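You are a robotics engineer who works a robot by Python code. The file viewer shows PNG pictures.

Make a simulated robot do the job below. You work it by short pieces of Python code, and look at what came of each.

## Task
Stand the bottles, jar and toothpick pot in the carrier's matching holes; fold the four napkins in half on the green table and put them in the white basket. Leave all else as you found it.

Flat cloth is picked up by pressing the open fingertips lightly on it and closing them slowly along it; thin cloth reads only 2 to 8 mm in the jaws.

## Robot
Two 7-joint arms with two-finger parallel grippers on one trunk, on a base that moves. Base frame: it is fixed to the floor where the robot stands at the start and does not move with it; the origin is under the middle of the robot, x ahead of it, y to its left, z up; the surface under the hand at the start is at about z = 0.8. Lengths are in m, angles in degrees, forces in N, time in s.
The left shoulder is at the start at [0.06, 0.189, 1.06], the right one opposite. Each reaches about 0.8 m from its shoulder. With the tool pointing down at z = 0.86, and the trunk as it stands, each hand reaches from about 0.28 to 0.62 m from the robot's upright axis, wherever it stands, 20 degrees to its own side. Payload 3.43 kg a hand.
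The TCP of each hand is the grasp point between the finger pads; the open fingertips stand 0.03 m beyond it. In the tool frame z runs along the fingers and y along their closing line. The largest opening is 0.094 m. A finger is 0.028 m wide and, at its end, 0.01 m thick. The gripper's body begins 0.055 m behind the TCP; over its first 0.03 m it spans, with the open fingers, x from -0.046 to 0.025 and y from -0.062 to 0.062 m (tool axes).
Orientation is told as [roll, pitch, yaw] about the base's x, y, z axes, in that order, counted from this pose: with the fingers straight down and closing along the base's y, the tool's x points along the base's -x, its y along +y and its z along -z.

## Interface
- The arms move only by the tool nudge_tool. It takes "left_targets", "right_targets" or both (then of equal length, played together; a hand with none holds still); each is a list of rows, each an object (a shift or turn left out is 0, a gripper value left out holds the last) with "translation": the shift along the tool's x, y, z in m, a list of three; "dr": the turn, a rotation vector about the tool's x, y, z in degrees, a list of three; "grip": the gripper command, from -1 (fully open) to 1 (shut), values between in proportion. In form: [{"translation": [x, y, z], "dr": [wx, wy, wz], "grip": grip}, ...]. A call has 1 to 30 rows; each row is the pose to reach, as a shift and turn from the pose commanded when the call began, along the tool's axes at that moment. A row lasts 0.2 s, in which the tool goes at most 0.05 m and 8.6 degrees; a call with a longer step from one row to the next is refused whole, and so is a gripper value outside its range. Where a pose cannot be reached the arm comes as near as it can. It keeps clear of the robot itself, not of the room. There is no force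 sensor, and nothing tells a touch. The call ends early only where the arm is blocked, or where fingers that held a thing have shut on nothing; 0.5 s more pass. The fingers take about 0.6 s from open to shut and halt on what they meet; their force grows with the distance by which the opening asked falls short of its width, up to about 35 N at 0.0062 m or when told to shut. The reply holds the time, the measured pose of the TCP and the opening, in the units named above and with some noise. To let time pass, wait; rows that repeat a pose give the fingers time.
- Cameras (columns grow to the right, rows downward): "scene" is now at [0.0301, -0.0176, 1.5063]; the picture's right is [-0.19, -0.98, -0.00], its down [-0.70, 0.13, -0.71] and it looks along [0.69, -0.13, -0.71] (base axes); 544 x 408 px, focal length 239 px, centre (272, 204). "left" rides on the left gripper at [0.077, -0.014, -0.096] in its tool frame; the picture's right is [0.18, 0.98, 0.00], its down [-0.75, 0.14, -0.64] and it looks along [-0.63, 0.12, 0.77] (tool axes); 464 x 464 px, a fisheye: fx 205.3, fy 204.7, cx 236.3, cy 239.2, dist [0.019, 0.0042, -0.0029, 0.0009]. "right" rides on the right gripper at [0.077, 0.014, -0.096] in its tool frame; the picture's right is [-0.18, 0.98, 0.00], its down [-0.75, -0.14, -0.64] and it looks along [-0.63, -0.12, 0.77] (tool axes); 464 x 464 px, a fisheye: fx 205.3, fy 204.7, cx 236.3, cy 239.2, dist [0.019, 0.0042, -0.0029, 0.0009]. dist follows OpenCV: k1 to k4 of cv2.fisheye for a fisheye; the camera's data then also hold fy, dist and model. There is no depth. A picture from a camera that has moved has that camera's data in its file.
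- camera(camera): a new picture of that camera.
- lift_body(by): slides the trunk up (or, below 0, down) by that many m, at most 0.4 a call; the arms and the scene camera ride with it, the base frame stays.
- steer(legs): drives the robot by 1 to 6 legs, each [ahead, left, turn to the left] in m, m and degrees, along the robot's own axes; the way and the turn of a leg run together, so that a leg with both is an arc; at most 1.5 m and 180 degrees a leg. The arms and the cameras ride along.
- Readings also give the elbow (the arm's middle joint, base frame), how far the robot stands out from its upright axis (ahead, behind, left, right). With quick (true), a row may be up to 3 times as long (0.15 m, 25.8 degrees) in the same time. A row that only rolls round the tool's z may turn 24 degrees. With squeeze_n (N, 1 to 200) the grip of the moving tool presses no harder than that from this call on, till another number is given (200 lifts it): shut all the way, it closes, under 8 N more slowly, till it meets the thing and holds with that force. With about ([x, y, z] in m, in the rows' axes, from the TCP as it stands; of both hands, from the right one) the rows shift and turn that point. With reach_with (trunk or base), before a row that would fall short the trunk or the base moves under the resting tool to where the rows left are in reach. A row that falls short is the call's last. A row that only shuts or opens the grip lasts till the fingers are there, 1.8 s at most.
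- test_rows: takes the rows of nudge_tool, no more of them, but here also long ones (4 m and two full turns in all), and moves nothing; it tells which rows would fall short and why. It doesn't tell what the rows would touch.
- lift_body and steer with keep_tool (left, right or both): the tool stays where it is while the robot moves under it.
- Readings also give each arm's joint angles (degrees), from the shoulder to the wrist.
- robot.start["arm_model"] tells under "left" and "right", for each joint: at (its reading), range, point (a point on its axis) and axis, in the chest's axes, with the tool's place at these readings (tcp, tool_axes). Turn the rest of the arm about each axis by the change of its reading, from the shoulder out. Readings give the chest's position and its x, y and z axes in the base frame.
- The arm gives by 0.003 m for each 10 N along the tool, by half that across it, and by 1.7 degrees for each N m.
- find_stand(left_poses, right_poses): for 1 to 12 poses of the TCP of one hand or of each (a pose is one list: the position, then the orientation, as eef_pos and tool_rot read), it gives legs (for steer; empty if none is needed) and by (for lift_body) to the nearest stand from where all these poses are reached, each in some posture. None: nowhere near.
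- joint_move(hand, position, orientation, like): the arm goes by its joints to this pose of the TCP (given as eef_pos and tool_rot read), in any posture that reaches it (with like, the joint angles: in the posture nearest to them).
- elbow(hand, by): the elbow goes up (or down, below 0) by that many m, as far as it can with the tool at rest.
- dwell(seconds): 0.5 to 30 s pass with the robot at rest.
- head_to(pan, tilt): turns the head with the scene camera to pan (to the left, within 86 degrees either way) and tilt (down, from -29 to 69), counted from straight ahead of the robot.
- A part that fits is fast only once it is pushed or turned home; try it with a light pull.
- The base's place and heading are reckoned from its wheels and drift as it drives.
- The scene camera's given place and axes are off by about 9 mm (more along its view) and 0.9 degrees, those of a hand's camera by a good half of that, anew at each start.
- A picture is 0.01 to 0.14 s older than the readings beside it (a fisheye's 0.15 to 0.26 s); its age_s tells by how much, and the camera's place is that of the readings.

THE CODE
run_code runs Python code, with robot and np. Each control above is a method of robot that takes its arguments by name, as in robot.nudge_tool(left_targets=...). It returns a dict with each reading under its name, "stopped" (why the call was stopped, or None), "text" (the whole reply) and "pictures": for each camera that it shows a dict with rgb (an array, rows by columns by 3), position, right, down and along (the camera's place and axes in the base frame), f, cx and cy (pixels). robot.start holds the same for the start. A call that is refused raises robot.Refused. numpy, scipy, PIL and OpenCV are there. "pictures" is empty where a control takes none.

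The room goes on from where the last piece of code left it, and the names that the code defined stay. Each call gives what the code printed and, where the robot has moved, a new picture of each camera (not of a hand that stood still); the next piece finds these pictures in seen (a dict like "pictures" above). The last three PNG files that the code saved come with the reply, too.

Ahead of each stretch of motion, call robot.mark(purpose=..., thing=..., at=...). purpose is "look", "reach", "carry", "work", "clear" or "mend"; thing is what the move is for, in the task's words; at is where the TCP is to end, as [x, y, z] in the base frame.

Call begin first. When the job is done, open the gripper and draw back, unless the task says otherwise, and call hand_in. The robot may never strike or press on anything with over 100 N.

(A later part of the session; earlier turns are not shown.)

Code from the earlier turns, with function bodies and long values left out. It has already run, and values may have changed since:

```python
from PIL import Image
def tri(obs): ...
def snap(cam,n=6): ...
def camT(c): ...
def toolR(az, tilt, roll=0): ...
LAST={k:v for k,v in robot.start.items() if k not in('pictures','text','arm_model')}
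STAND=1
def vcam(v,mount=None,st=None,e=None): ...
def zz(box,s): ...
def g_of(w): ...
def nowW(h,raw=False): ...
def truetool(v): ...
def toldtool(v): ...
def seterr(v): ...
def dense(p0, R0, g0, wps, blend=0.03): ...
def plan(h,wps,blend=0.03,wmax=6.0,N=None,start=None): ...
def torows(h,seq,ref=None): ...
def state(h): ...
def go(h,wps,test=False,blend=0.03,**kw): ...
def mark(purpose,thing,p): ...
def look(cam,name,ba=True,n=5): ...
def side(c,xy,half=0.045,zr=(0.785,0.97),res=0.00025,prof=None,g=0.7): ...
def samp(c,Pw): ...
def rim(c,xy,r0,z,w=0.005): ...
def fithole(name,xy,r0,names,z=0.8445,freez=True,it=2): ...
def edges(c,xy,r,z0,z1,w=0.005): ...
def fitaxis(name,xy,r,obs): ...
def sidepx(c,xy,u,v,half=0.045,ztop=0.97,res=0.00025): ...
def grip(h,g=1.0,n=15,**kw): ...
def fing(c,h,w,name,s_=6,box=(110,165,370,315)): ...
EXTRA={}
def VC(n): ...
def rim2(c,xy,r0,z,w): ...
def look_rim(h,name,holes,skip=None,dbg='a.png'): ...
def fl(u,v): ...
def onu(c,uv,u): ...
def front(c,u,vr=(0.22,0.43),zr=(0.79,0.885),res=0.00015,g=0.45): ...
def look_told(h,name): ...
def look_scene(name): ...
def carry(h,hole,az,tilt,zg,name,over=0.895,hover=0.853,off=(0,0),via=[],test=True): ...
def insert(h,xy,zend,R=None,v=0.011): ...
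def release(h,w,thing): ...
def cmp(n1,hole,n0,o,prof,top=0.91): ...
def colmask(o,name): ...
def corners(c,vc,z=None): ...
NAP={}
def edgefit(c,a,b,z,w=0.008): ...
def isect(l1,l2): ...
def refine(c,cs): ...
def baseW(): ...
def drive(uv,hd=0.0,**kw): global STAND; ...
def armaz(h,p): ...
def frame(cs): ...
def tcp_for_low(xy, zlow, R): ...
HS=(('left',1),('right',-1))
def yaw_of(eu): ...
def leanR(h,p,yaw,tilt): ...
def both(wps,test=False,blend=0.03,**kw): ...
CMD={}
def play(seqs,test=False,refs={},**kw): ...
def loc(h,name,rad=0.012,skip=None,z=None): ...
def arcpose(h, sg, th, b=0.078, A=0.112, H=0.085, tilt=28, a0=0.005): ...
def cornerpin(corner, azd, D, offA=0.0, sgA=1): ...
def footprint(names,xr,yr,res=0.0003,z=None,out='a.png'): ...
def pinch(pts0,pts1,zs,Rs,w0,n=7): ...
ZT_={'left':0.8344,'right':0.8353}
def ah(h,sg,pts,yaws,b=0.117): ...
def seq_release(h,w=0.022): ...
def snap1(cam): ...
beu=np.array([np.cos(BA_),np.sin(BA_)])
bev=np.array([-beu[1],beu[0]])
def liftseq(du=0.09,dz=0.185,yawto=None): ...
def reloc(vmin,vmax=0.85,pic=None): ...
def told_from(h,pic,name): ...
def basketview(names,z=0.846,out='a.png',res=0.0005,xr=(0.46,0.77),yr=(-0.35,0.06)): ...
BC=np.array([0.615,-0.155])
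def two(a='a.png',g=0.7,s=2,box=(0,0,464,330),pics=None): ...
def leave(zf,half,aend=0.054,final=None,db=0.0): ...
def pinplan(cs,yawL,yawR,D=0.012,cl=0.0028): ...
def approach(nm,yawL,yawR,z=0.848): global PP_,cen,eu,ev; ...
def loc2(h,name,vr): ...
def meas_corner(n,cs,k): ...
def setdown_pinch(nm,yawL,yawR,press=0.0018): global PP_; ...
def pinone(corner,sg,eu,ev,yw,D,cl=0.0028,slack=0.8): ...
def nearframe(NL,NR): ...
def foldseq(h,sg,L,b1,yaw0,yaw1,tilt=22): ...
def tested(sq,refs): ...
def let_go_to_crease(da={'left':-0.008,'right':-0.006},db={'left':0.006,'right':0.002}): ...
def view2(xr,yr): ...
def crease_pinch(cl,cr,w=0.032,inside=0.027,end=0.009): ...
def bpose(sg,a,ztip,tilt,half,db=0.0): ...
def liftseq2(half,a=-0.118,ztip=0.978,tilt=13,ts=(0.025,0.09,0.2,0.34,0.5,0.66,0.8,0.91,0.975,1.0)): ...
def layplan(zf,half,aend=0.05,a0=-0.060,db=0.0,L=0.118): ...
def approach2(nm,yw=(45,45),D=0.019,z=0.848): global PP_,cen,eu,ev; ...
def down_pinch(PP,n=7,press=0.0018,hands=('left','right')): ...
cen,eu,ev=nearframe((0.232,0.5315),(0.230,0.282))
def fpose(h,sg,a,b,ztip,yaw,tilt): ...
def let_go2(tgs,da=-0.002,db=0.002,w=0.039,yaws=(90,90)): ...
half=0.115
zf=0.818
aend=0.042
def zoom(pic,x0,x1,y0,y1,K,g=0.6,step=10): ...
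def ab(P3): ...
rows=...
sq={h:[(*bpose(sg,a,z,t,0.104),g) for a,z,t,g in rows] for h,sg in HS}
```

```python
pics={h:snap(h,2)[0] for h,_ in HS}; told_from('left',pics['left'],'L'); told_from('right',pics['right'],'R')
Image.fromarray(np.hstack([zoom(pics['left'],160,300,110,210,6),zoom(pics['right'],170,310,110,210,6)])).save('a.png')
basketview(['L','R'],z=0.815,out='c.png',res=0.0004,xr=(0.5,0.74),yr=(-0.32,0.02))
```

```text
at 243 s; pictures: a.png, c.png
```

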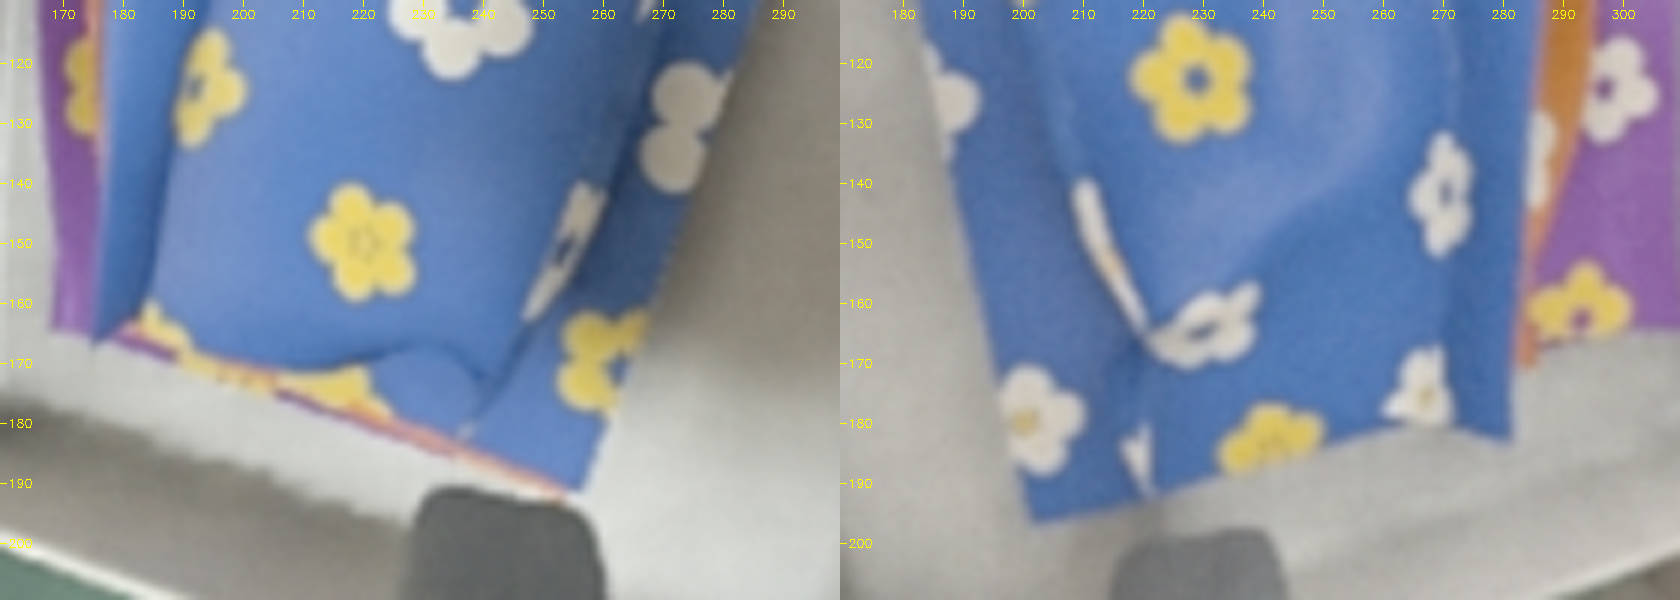

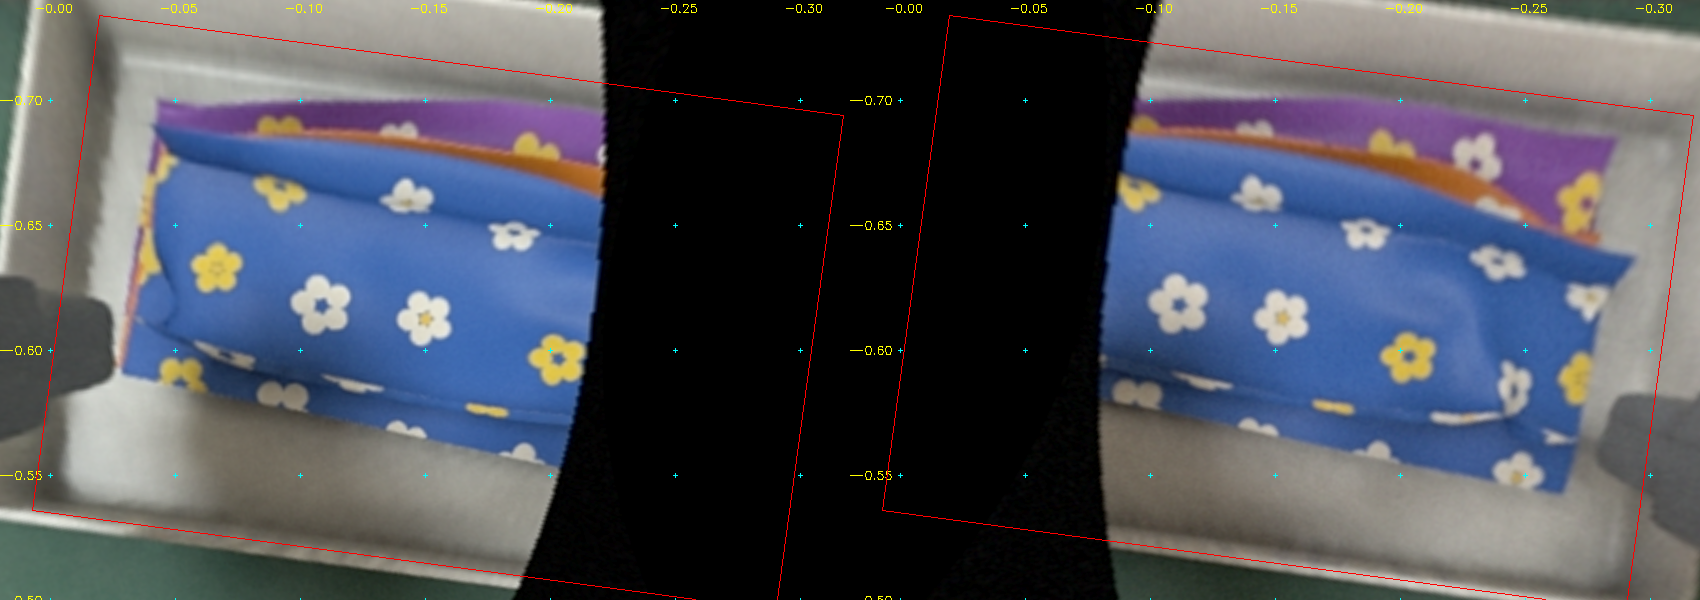

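```python
b,_=baseW()
wps={h:[dict(p=np.r_[b[0]+0.49,b[1]+0.012+sg*0.122,0.93],R=toolR(sg*45,0),g=g_of(0.046),v=0.035)] for h,sg in HS}
n=max(len(plan(h,wps[h])) for h in wps); sq={h:plan(h,wps[h],N=n) for h in wps}; print(n)
if tested(sq,CMD):
    mark('reach','red napkin',np.r_[NAP['red']['FL'],0.835])
    r=play(sq,refs=dict(CMD))
    if not r['stopped']:
        r=drive((-0.10,0.668)); print(r['stopped'])
        v=reloc(0.55)
        for h,_ in HS: state(h)
        footprint(['S'],(0.19,0.56),(0.50,0.90),res=0.0005,out='c.png')
```

```text
11
every row is in reach
left W [0.4753 0.0472 0.9303] tilt 0.2 az 177.8 w 0.0471 q [-7.4, 34.3, 5.6, 95.7, 0.0, 44.6, 52.0] zc 1.0747
right W [ 0.4744 -0.1971  0.9303] tilt 0.2 az 152.7 w 0.0468 q [-10.3, 36.2, 2.6, 96.6, 0.2, 44.7, 55.1] zc 1.0747
left off cmd mm [ 0.6 -0.3  0.3]
right off cmd mm [-0.2 -0.5  0.3]
leg [-0.083  0.755  0.   ] base (array([-0.0925,  0.6643]), np.float64(-0.7783848813608643)) [0.54, 0.26, 0.26, 0.26]
None
reloc 16 of 16 shift [-9.25  0.11  0.57] base (array([-0.1017,  0.6644]), np.float64(-0.20800619289902145))
left W [0.3872 0.7999 0.9304] tilt 0.2 az 154.8 w 0.0471 q [-7.4, 34.3, 5.6, 95.7, 0.0, 44.5, 52.1] zc 1.0748
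right W [0.3865 0.5558 0.9302] tilt 0.2 az 124.2 w 0.0468 q [-10.3, 36.3, 2.6, 96.6, 0.2, 44.6, 55.1] zc 1.0748
at 250 s; pictures: scene, right, left, c.png
```

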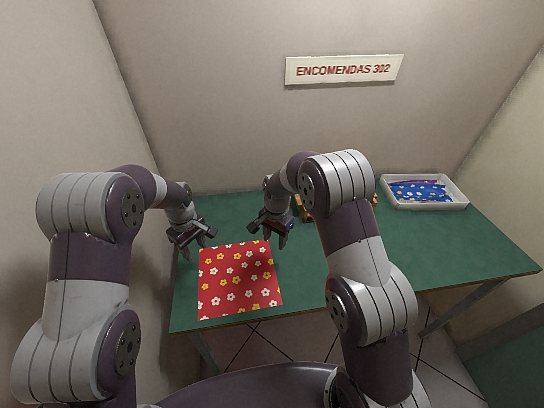

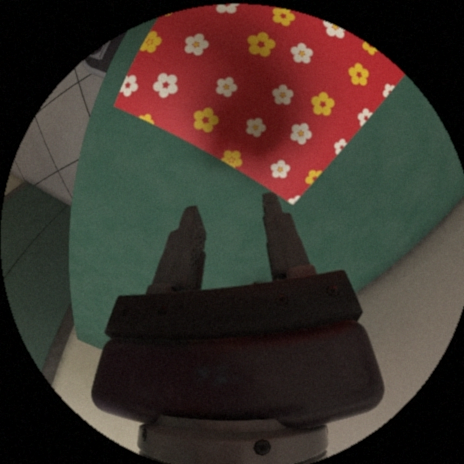

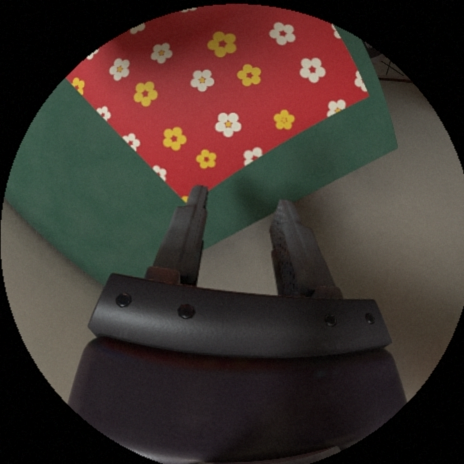

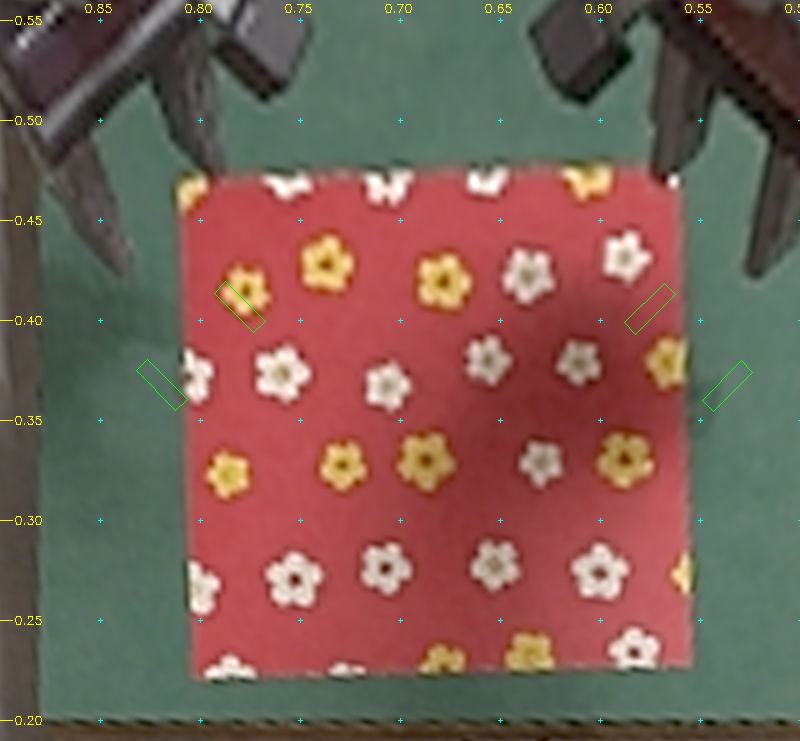

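```python
try:
    vL=loc2('left','L',(0.55,0.85)); vR=loc2('right','R',(0.55,0.85))
except Exception as e: print(e)
NAP['red']['FL']=np.array([0.4712,0.8118])
r=approach2('red')
pics={h:snap1(h) for h,_ in HS}
try:
    vL=loc2('left','L',(0.55,0.85)); vR=loc2('right','R',(0.55,0.85))
except Exception as e: print(e)
footprint(['L','R'],(0.41,0.53),(0.50,0.88),res=0.0003)
MC={}
for n,k in (('L','FL'),('R','FR')):
    try: MC[k]=meas_corner(n,NAP['red'],k); print(k,MC[k],NAP['red'][k])
    except Exception as e: print(e)
```

```text
L 12 of 12 err mm [-0.2  0.5  0.2]
R 12 of 12 err mm [-0.7  0.9 -0.4]
{'left': {'p0': array([0.4678, 0.8082]), 'p1': array([0.4681, 0.7952]), 'w': np.float64(0.04591959594928933), 'yaw': np.float64(46.52062997919388)}, 'right': {'p0': array([0.4738, 0.5655]), 'p1': array([0.4735, 0.5785]), 'w': np.float64(0.04591959594928933), 'yaw': np.float64(-43.47937002080612)}}
every row is in reach
left W [0.4669 0.8085 0.8481] tilt 0.2 az -59.7 w 0.0471 q [-5.4, 56.2, 3.3, 73.4, 0.2, 46.9, 51.4] zc 1.0747
right W [0.4738 0.5657 0.8485] tilt 0.2 az -61.3 w 0.0468 q [-9.6, 60.1, -0.5, 70.8, -0.3, 49.4, 53.3] zc 1.0747
left off cmd mm [-0.9  0.4  0.1]
right off cmd mm [-0.   0.2  0.5]
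L 4 of 4 err mm [-0.7  0.  -1.3]
R 6 of 6 err mm [-1.9 -1.  -0.7]
FL [0.4703 0.8099] [0.4712 0.8118]
FR [0.4773 0.5607] [0.4775 0.5621]
at 252 s; pictures: scene, right, left, a.png
```

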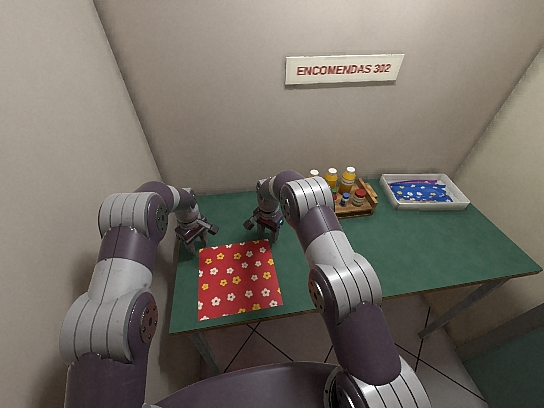

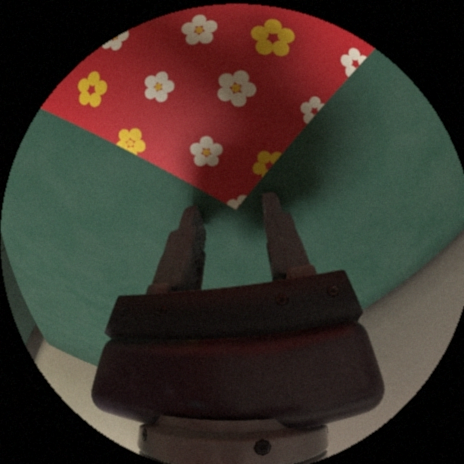

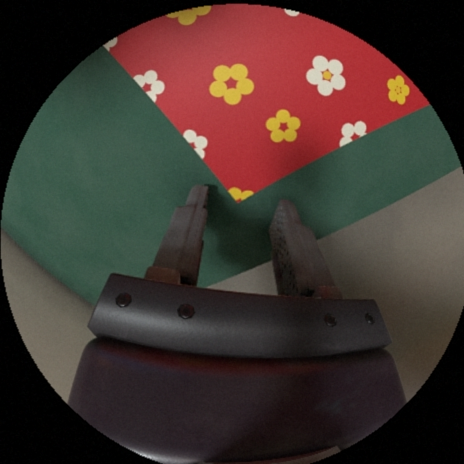

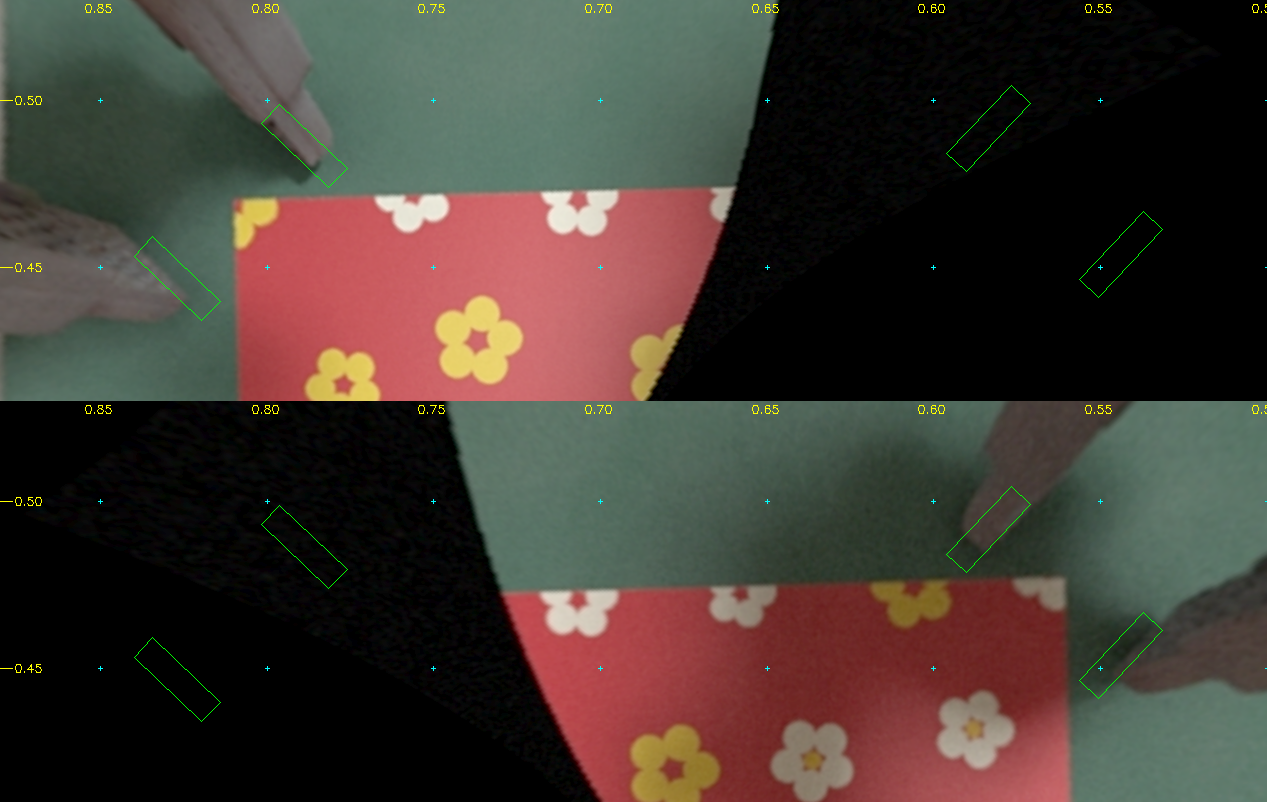

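```python
PP_={'left':pinone(np.array([0.4705,0.8102]),1,eu,ev,45,0.019),'right':pinone(np.array([0.4773,0.5607]),-1,eu,ev,45,0.019)}
vkeep=dict(v)
r=down_pinch(PP_)
print(LAST['left_width'],LAST['right_width'])
pics={h:snap1(h) for h,_ in HS}; c=snap1('scene')
def scene_same(c,e):
    c=dict(c); c['cam']='scene'; vv=dict(c=camT(c),cam='scene',stand=STAND,obs=[],e=e.copy(),name='S'); EXTRA['S']=vcam(vv); return vv
scene_same(c,vkeep['e'])
footprint(['S'],(0.19,0.53),(0.50,0.88),res=0.0004); two('b.png',pics=pics)
```

```text
left W [0.4686 0.795  0.834 ] tilt 0.5 az 68.7 w 0.0012 q [-7.0, 58.5, 3.5, 71.4, -0.6, 46.4, 54.1] zc 1.0747
right W [0.4741 0.5767 0.8353] tilt 0.2 az -9.9 w 0.0015 q [-10.9, 62.4, -0.3, 68.8, -0.1, 48.9, 54.3] zc 1.0747
left off cmd mm [1.2 1.4 1.4]
right off cmd mm [ 0.8 -0.4  1.8]
0.0012 0.0015
at 255 s; pictures: scene, right, left, a.png, b.png
```

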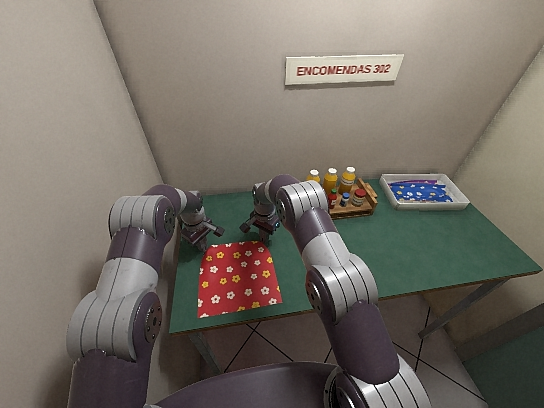

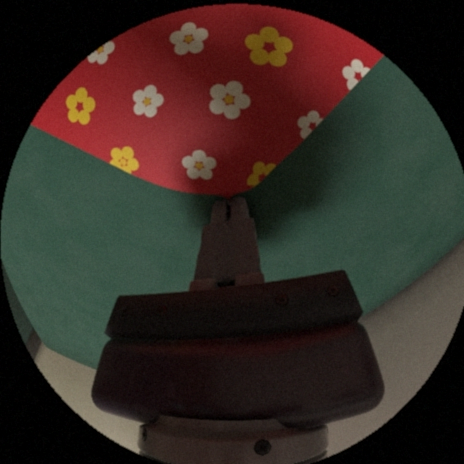

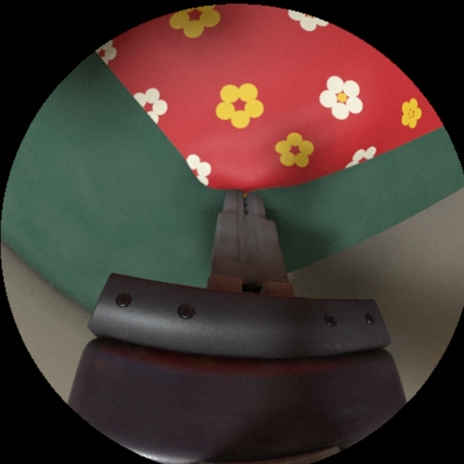

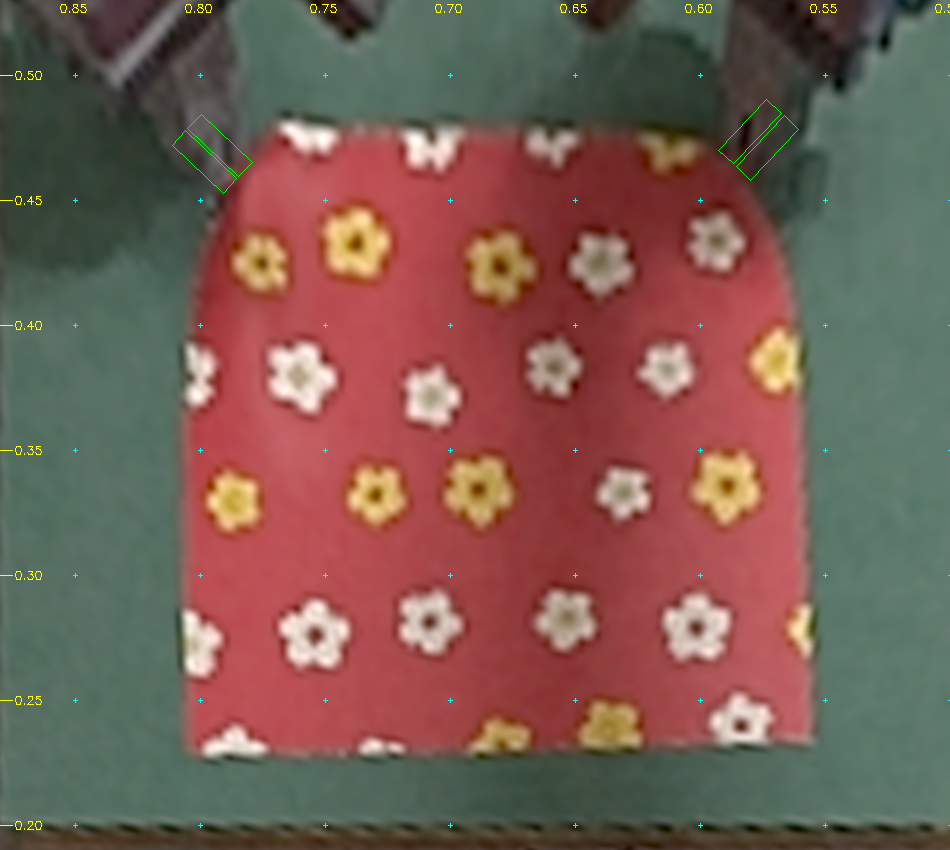

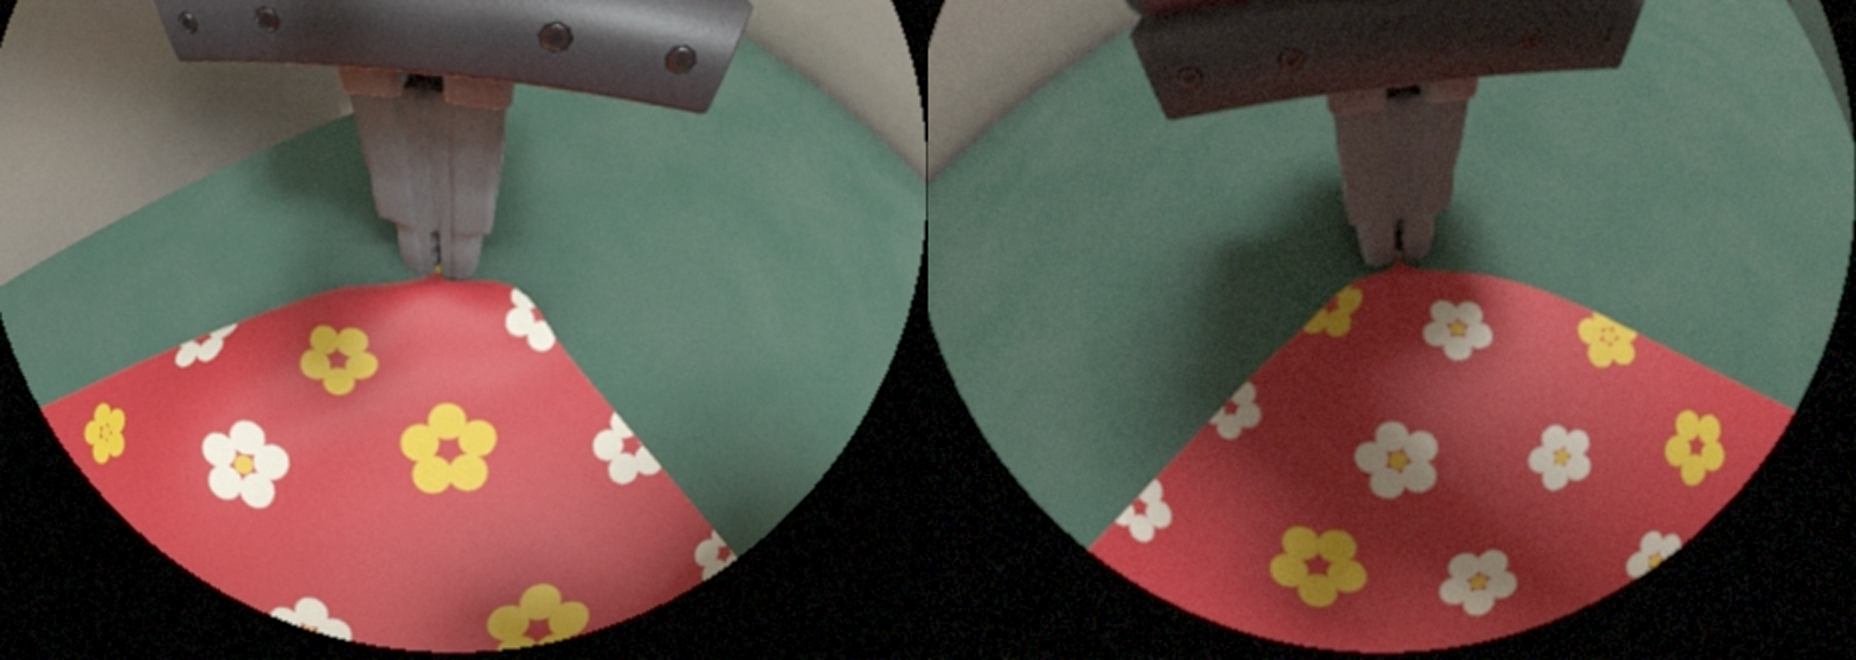

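```python
cen,eu,ev=nearframe((0.229,0.8055),(0.2342,0.555)); y0=yaw_of(eu); print(cen,y0)
Bt={'left':0.123,'right':0.1175}; Be={'left':0.1245,'right':0.119}
A_={};B_={}
for h,sg in HS:
    p=CMD[h][0]; a0=(p[:2]-cen)@eu; b0=abs((p[:2]-cen)@ev); yw0=sg*(PP_[h]['yaw']-y0); print(h,a0,b0,yw0)
    rows=[(0.99,0.008,0.1,0.06),(0.92,0.034,0.45,0.22),(0.75,0.066,0.75,0.44),(0.5,0.091,0.9,0.67),(0.23,0.103,0.97,0.87),(0.04,0.105,1.0,1.0)]
    A_[h]=[(*fpose(h,sg,a*a0,b0+(Bt[h]-b0)*fb,ZT_[h]-0.03+z,yw0+(69-yw0)*t,16*t),1.0) for a,z,fb,t in rows]
    rows=[(-0.009,0.100,0.12),(-0.037,0.077,0.36),(-0.065,0.049,0.6),(-0.087,0.026,0.8),(-0.100,0.014,0.93),(-0.105,0.010,1.0)]
    B_[h]=[(*fpose(h,sg,a,Bt[h]+(Be[h]-Bt[h])*t,ZT_[h]-0.03+z,69+13*t,16+13*t),1.0) for a,z,t in rows]
if tested({h:A_[h]+B_[h] for h in A_},CMD):
    mark('work','red napkin',B_['left'][-1][0])
    r=play(A_,refs=dict(CMD))
    print(LAST['left_width'],LAST['right_width'],LAST['stands out'])
```

```text
[0.3566 0.6828] 1.189202671623973
left 0.11310563291539008 0.10842014521038551 45.3314273075699
right 0.11453488241674972 0.10812068176276086 44.6685726924301
right hand would fall short: row 10, 11, 12 (row 10: joint 2 at its end (1 is at the shoulder); short by 0.024 m and 3.0 degrees; another posture of the arm reaches the last pose; with reach_with the robot looks for a place from which the rows are in reach)
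at 255 s; pictures: scene
```

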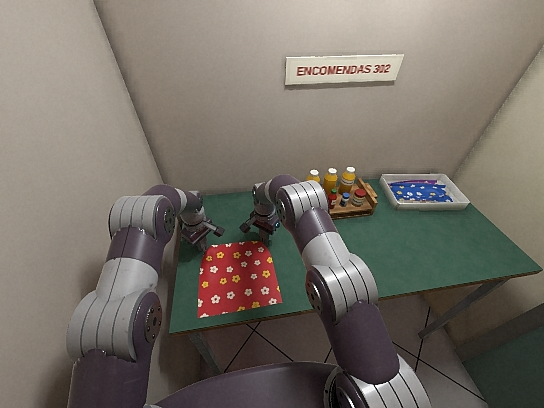

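```python
def mkfold(t1,t2):
    A_={};B_={}
    for h,sg in HS:
        p=CMD[h][0]; a0=(p[:2]-cen)@eu; b0=abs((p[:2]-cen)@ev); yw0=sg*(PP_[h]['yaw']-y0)
        rows=[(0.99,0.008,0.1,0.06),(0.92,0.034,0.45,0.22),(0.75,0.066,0.75,0.44),(0.5,0.091,0.9,0.67),(0.23,0.103,0.97,0.87),(0.04,0.105,1.0,1.0)]
        A_[h]=[(*fpose(h,sg,a*a0,b0+(Bt[h]-b0)*fb,ZT_[h]-0.03+z,yw0+(69-yw0)*t,t1*t),1.0) for a,z,fb,t in rows]
        rows=[(-0.009,0.100,0.12),(-0.037,0.077,0.36),(-0.065,0.049,0.6),(-0.087,0.026,0.8),(-0.100,0.014,0.93),(-0.105,0.010,1.0)]
        B_[h]=[(*fpose(h,sg,a,Bt[h]+(Be[h]-Bt[h])*t,ZT_[h]-0.03+z,69+12*t,t1+(t2-t1)*t),1.0) for a,z,t in rows]
    return A_,B_
for t1,t2 in ((13,24),(13,22),(12,19),(10,16)):
    A_,B_=mkfold(t1,t2); print(t1,t2); ok=tested({h:A_[h]+B_[h] for h in A_},CMD)
print([ (j['range']) for j in robot.start['arm_model']['right']['joints']] if 'joints' in robot.start['arm_model']['right'] else robot.start['arm_model']['right'])
```

```text
13 24
every row is in reach
13 22
every row is in reach
12 19
every row is in reach
10 16
every row is in reach
{'at': [14.69, -3.64, 12.94, 123.84, -0.39, 47.05, -14.65], 'range': [[-129.0, 129.0], [-18.0, 155.0], [-26.0, 95.0], [2.0, 147.0], [-164.0, 164.0], [-115.0, 55.0], [-172.0, 172.0]], 'point': [[0.0591, -0.1884, -0.0995], [0.059, -0.1884, 0.0005], [0.0491, -0.1858, 0.159], [0.1069, -0.2009, 0.3101], [0.1909, -0.223, 0.2763], [0.3209, -0.257, 0.1507], [0.3206, -0.2574, 0.0807]], 'axis': [[0.0009, -0.0004, -1.0], [0.2536, 0.9673, -0.0002], [0.2536, 0.9673, -0.0002], [0.2536, 0.9673, -0.0002], [0.7065, -0.1854, -0.683], [0.2491, 0.9685, -0.0051], [-0.0035, -0.0044, -1.0]], 'slides': [False, False, False, False, False, False, False], 'tcp': [0.3202, -0.2579, -0.0543], 'tool_axes': [[-1.0, -0.0038, 0.0035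], [-0.0038, 1.0, -0.0044], [-0.0035, -0.0044, -1.0]]}
at 255 s; pictures: scene
```

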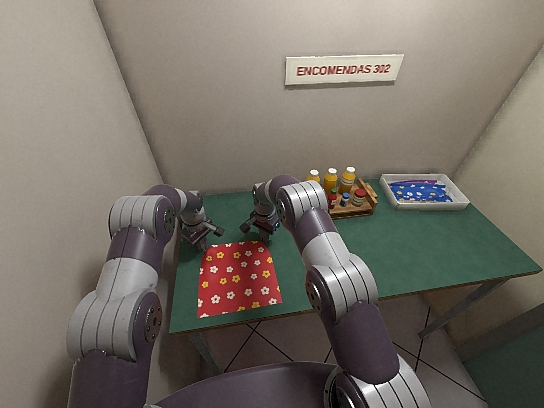

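```python
A_,B_=mkfold(13,22)
mark('work','red napkin',B_['left'][-1][0])
r=play(A_,refs=dict(CMD))
print(LAST['left_width'],LAST['right_width'],LAST['stands out'])
offs={h:(nowW(h)[0]-CMD[h][0]) for h,_ in HS}
ok=(not r['stopped']) and min(LAST['left_width'],LAST['right_width'])>0.0008 and offs['right'][1]-offs['left'][1]<0.003
if ok and tested(B_,CMD):
    r=play(B_,refs=dict(CMD))
    print(LAST['left_width'],LAST['right_width'],LAST['stands out'])
    view2((0.19,0.42),(0.51,0.85))
```

```text
left W [0.3525 0.8063 0.9385] tilt 12.8 az -7.1 w 0.0012 q [-7.2, 19.1, 13.3, 112.3, 0.0, 22.5, 77.2] zc 1.0749
right W [0.3565 0.564  0.9397] tilt 12.9 az 13.7 w 0.0015 q [-12.0, 22.2, 9.8, 111.7, 1.1, 23.3, 78.4] zc 1.0749
left off cmd mm [ 0.7 -0.4 -0.1]
right off cmd mm [-0.5 -0.   0.1]
0.0012 0.0015 [0.5, 0.26, 0.26, 0.27]
every row is in reach
left W [0.2381 0.8075 0.8422] tilt 21.9 az -8.6 w 0.0012 q [-10.4, 18.9, 27.8, 137.1, 1.5, -25.8, 91.2] zc 1.072
right W [0.2426 0.5583 0.8431] tilt 21.7 az 17.4 w 0.0015 q [-15.3, 7.2, 44.4, 124.1, -2.9, -17.5, 97.8] zc 1.072
left off cmd mm [0.1 0.5 0. ]
right off cmd mm [-0.7 -0.2 -0. ]
0.0012 0.0015 [0.37, 0.26, 0.26, 0.27]
Traceback (most recent call last):
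  File "code124", line 11, in <module>
    view2((0.19,0.42),(0.51,0.85))
    ~~~~~^^^^^^^^^^^^^^^^^^^^^^^^^
  File "code83", line 14, in view2
    pics={h:snap1(h) for h,_ in HS}; told_from('left',pics['left'],'L'); told_from('right',pics['right'],'R')
                                     ~~~~~~~~~^^^^^^^^^^^^^^^^^^^^^^^^^
  File "code74", line 12, in told_from
    c=dict(pic); c['cam']=h; v=dict(c=camT(c),cam=h,stand=STAND,obs=[],e=np.zeros(6),name=name); cc=vcam(v); EXTRA[name]=withpose(cc,cc['position']+KERR[h],camR(cc)); return v
                                                                                                    ~~~~^^^
  File "code13", line 15, in vcam
    return offs(offs(withpose(c,p,R),G['mount'][v['cam']] if mount is None else mount),v['e'] if e is None else e)
                ~~~~^^^^^^^^^^^^^^^^^^^^^^^^^^^^^^^^^^^^^^^^^^^^^^^^^^^^^^^^^^^^^^^^^^
TypeError: 'dict' object is not callable
at 260 s; pictures: scene, right, left
```

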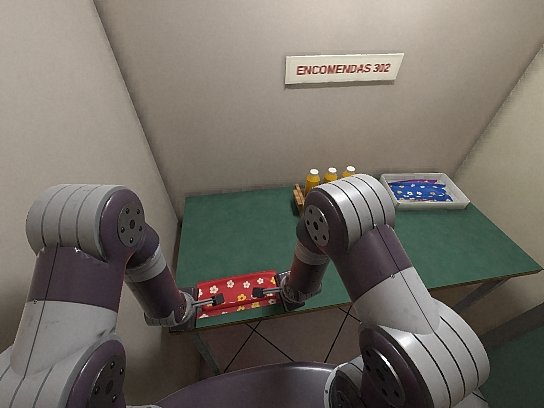

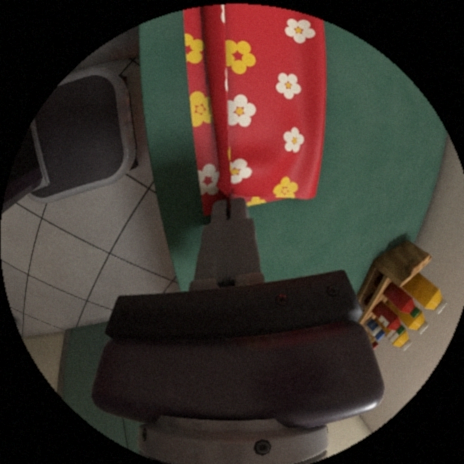

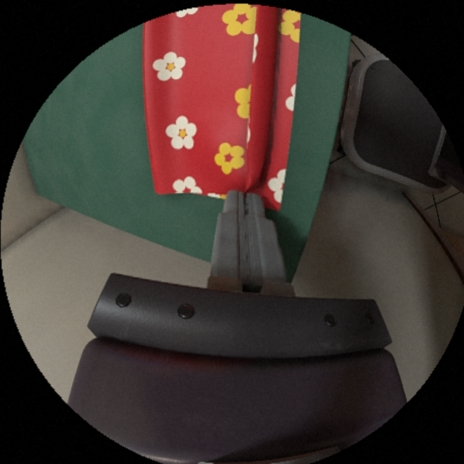

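```python
import linecache, re
found=None
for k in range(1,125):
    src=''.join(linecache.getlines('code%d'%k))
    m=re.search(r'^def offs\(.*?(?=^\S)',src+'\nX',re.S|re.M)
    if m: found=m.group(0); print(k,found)
if found: exec(found,globals())
view2((0.19,0.42),(0.51,0.85))
c=snap1('scene'); Image.fromarray(zoom(c,150,330,240,350,7,0.7)).save('c.png')
```

```text
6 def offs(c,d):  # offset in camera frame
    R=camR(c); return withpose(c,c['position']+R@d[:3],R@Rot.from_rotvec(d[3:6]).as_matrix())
at 265 s; pictures: a.png, b.png, c.png
```

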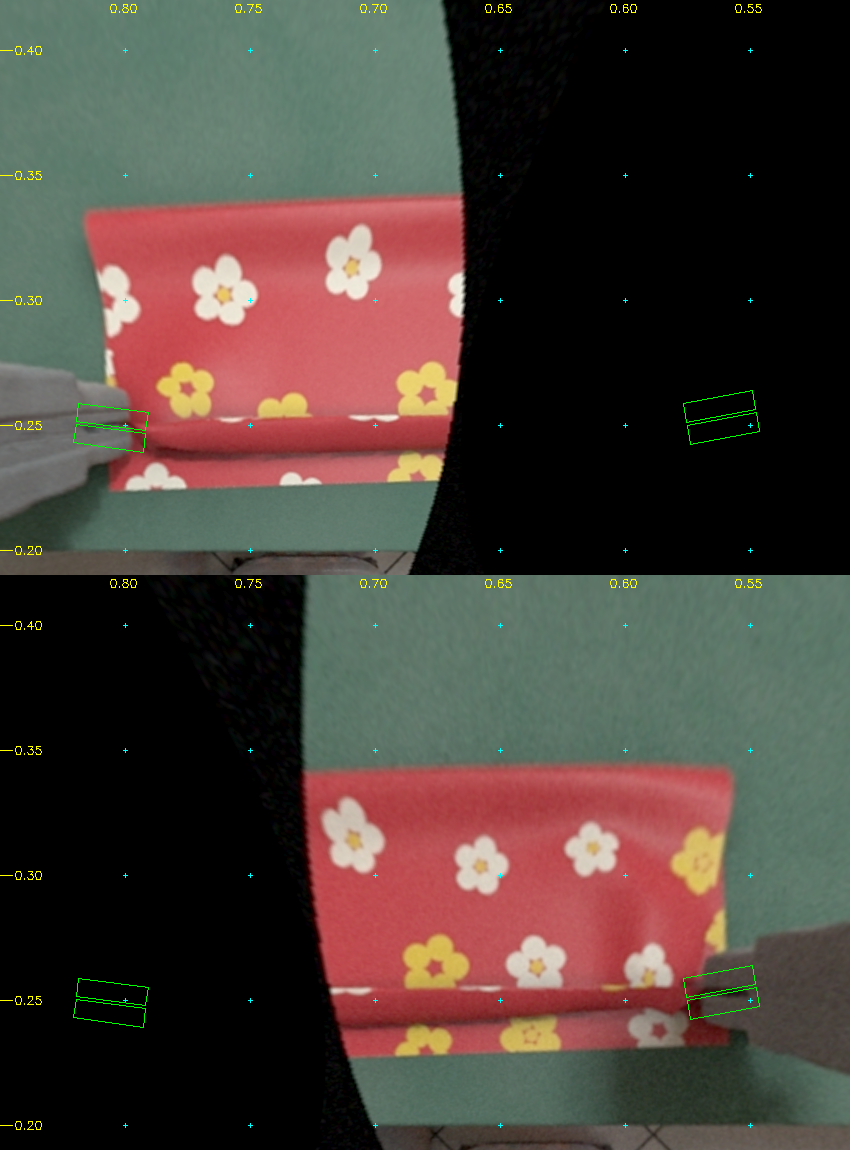

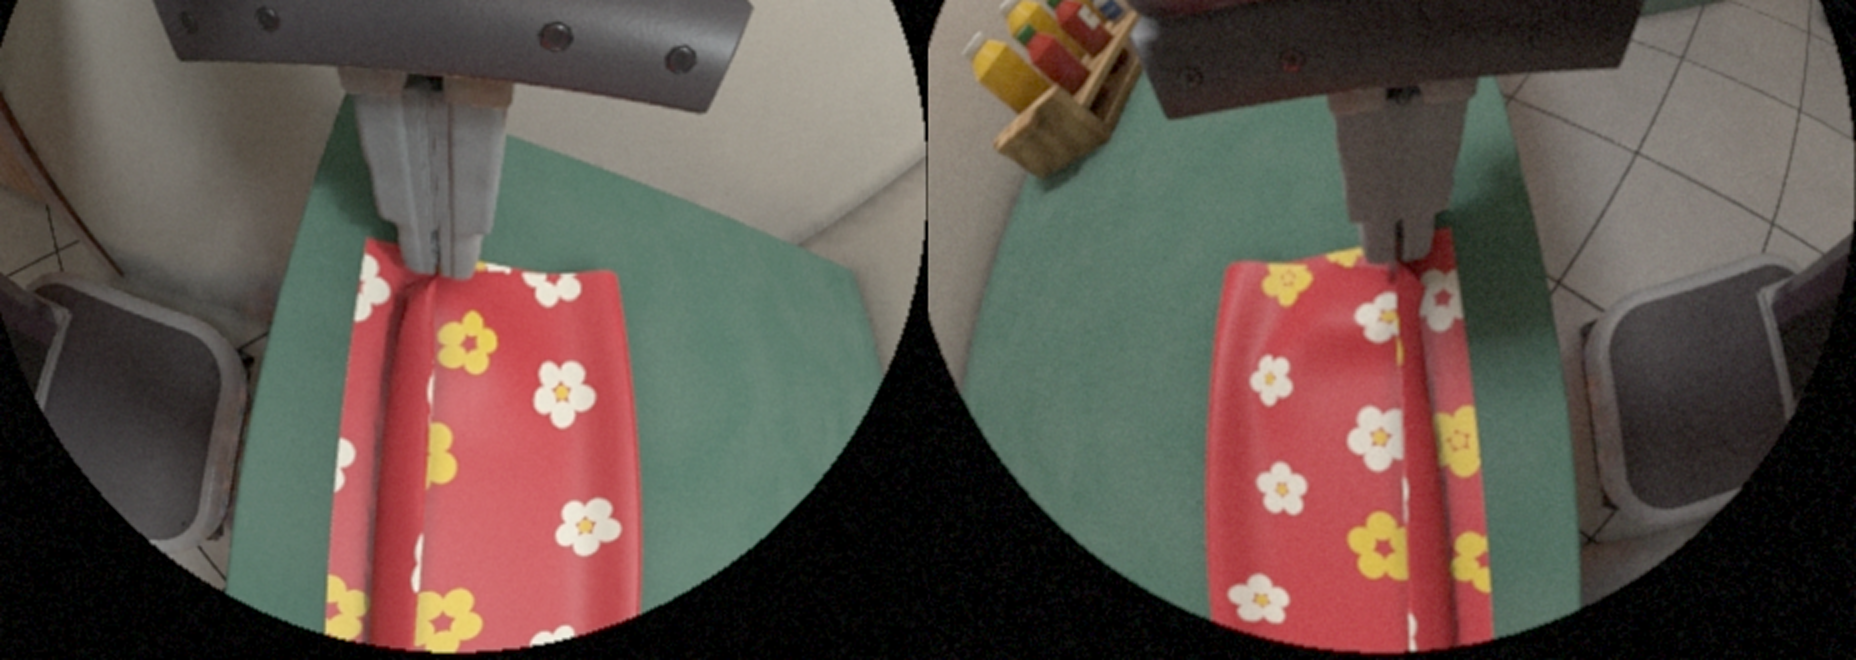

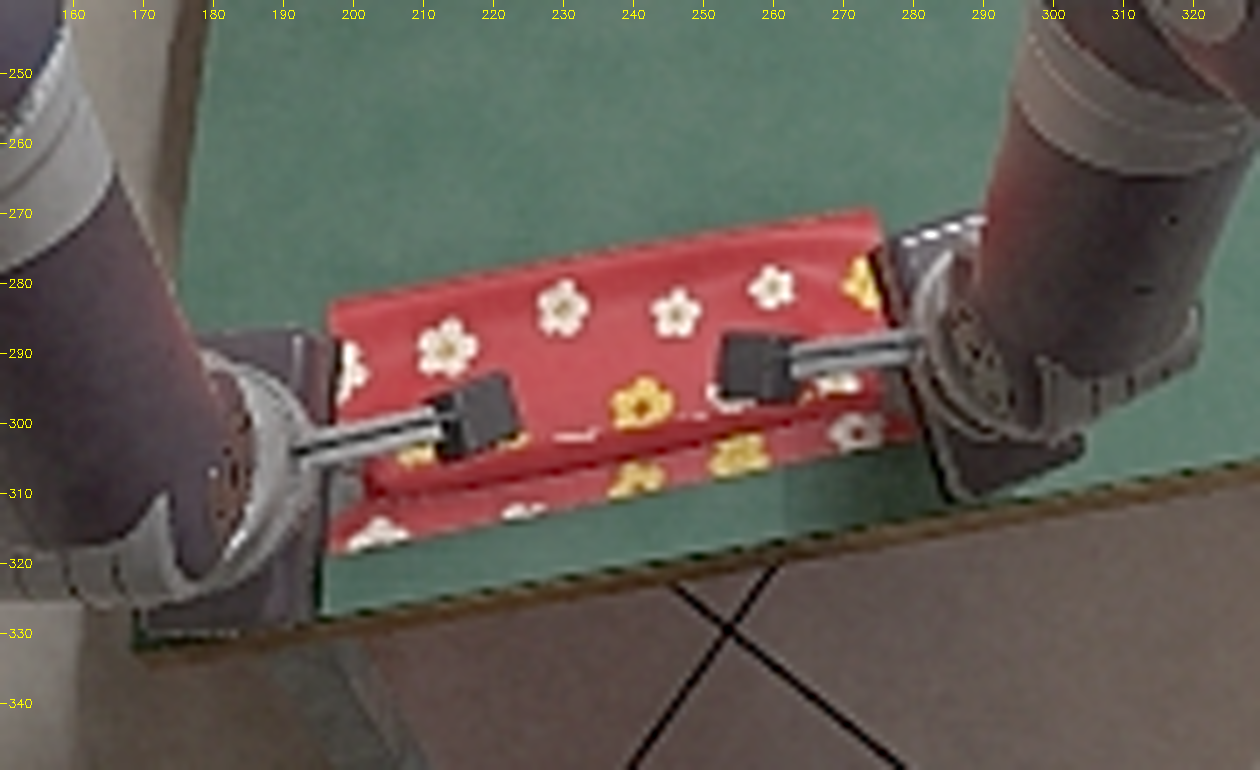

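```python
tgs={'left':np.array([0.321,0.795,0.866]),'right':np.array([0.326,0.567,0.866])}
sq={}
for h,sg in HS:
    rows=[(-0.109,0.010,0.0,21,1.0),(-0.113,0.010,0.0,20,g_of(0.018)),(-0.120,0.009,0.0,19,g_of(0.018)),(-0.127,0.010,0.001,18,g_of(0.018)),(-0.130,0.020,0.002,17,g_of(0.018)),(-0.127,0.040,0.002,16,g_of(0.018))]
    s=[(*fpose(h,sg,a,Be[h]+db,ZT_[h]-0.03+z,81,t),g) for a,z,db,t,g in rows]
    s+=plan(h,[dict(p=s[-1][0]+np.r_[0.035*eu,0.012],R=leanR(h,s[-1][0],y0+sg*85,10),v=0.025,b=0.015),dict(p=tgs[h],R=toolR(y0+sg*90,0),g=g_of(0.037),v=0.03)],N=7,start=s[-1]); sq[h]=s
if tested(sq,CMD):
    mark('reach','red napkin',tgs['left']-[0,0,0.032])
    r=play(sq,refs=dict(CMD))
    view2((0.19,0.42),(0.51,0.85))
    c=snap1('scene'); scene_same(c,vkeep['e']); footprint(['S'],(0.19,0.42),(0.51,0.85),res=0.0004,out='c.png')
```

```text
right hand would fall short: row 9, 10, 11, 12, 13 (row 9: joint 4 at its end (1 is at the shoulder); short by 0.016 m and 3.0 degrees; another posture of the arm reaches the last pose; with reach_with the robot looks for a place from which the rows are in reach)
at 269 s; pictures: scene
```

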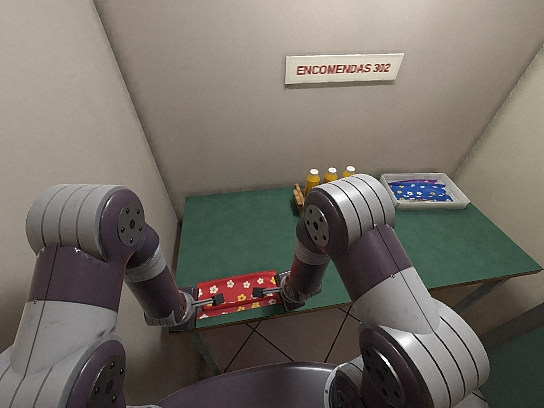

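```python
def relseq(aend,tl,zup):
    sq={}
    for h,sg in HS:
        A0=-0.105
        rows=[(0.16,0.010,0.0,tl[0],1.0),(0.32,0.010,0.0,tl[1],g_of(0.018)),(0.6,0.009,0.0,tl[2],g_of(0.018)),(0.88,0.010,0.001,tl[3],g_of(0.018)),(1.0,0.020,0.002,tl[4],g_of(0.018)),(0.88,zup,0.002,tl[5],g_of(0.018))]
        s=[(*fpose(h,sg,A0+f*(aend-A0),Be[h]+db,ZT_[h]-0.03+z,81,t),g) for f,z,db,t,g in rows]
        s+=plan(h,[dict(p=s[-1][0]+np.r_[0.035*eu,0.008],R=leanR(h,s[-1][0],y0+sg*85,tl[5]*0.55),v=0.025,b=0.015),dict(p=tgs[h],R=toolR(y0+sg*90,0),g=g_of(0.037),v=0.03)],N=7,start=s[-1]); sq[h]=s
    return sq
good=None
for aend_,tl,zup in ((-0.128,(22,22,21,20,19,18),0.038),(-0.128,(20,18,16,14,12,10),0.038),(-0.124,(22,22,22,22,22,22),0.038),(-0.122,(21,20,19,18,17,16),0.036)):
    sq=relseq(aend_,tl,zup); print(aend_,tl)
    if tested(sq,CMD): good=sq; break
if good:
    mark('reach','red napkin',tgs['left']-[0,0,0.032])
    r=play(good,refs=dict(CMD))
    view2((0.19,0.42),(0.51,0.85))
    c=snap1('scene'); scene_same(c,vkeep['e']); footprint(['S'],(0.19,0.42),(0.51,0.85),res=0.0004,out='c.png')
```

```text
-0.128 (22, 22, 21, 20, 19, 18)
right hand would fall short: row 9, 10, 11, 12, 13 (row 9: the arm can't take that pose from this posture; short by 0.012 m and 3.0 degrees; another posture of the arm reaches the last pose; with reach_with the robot looks for a place from which the rows are in reach)
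-0.128 (20, 18, 16, 14, 12, 10)
every row is in reach
left W [0.3217 0.7951 0.8661] tilt 0.3 az 158.7 w 0.0381 q [-9.6, 36.5, 3.4, 115.2, -0.1, 25.1, 100.9] zc 1.0759
right W [0.3258 0.5677 0.8649] tilt 0.5 az 124.9 w 0.0375 q [-13.5, 30.9, 16.5, 104.7, 1.1, 27.9, 101.3] zc 1.0759
left off cmd mm [0.7 0.1 0.1]
right off cmd mm [-0.2  0.7 -1.1]
at 277 s; pictures: scene, right, left, a.png, b.png, c.png
```

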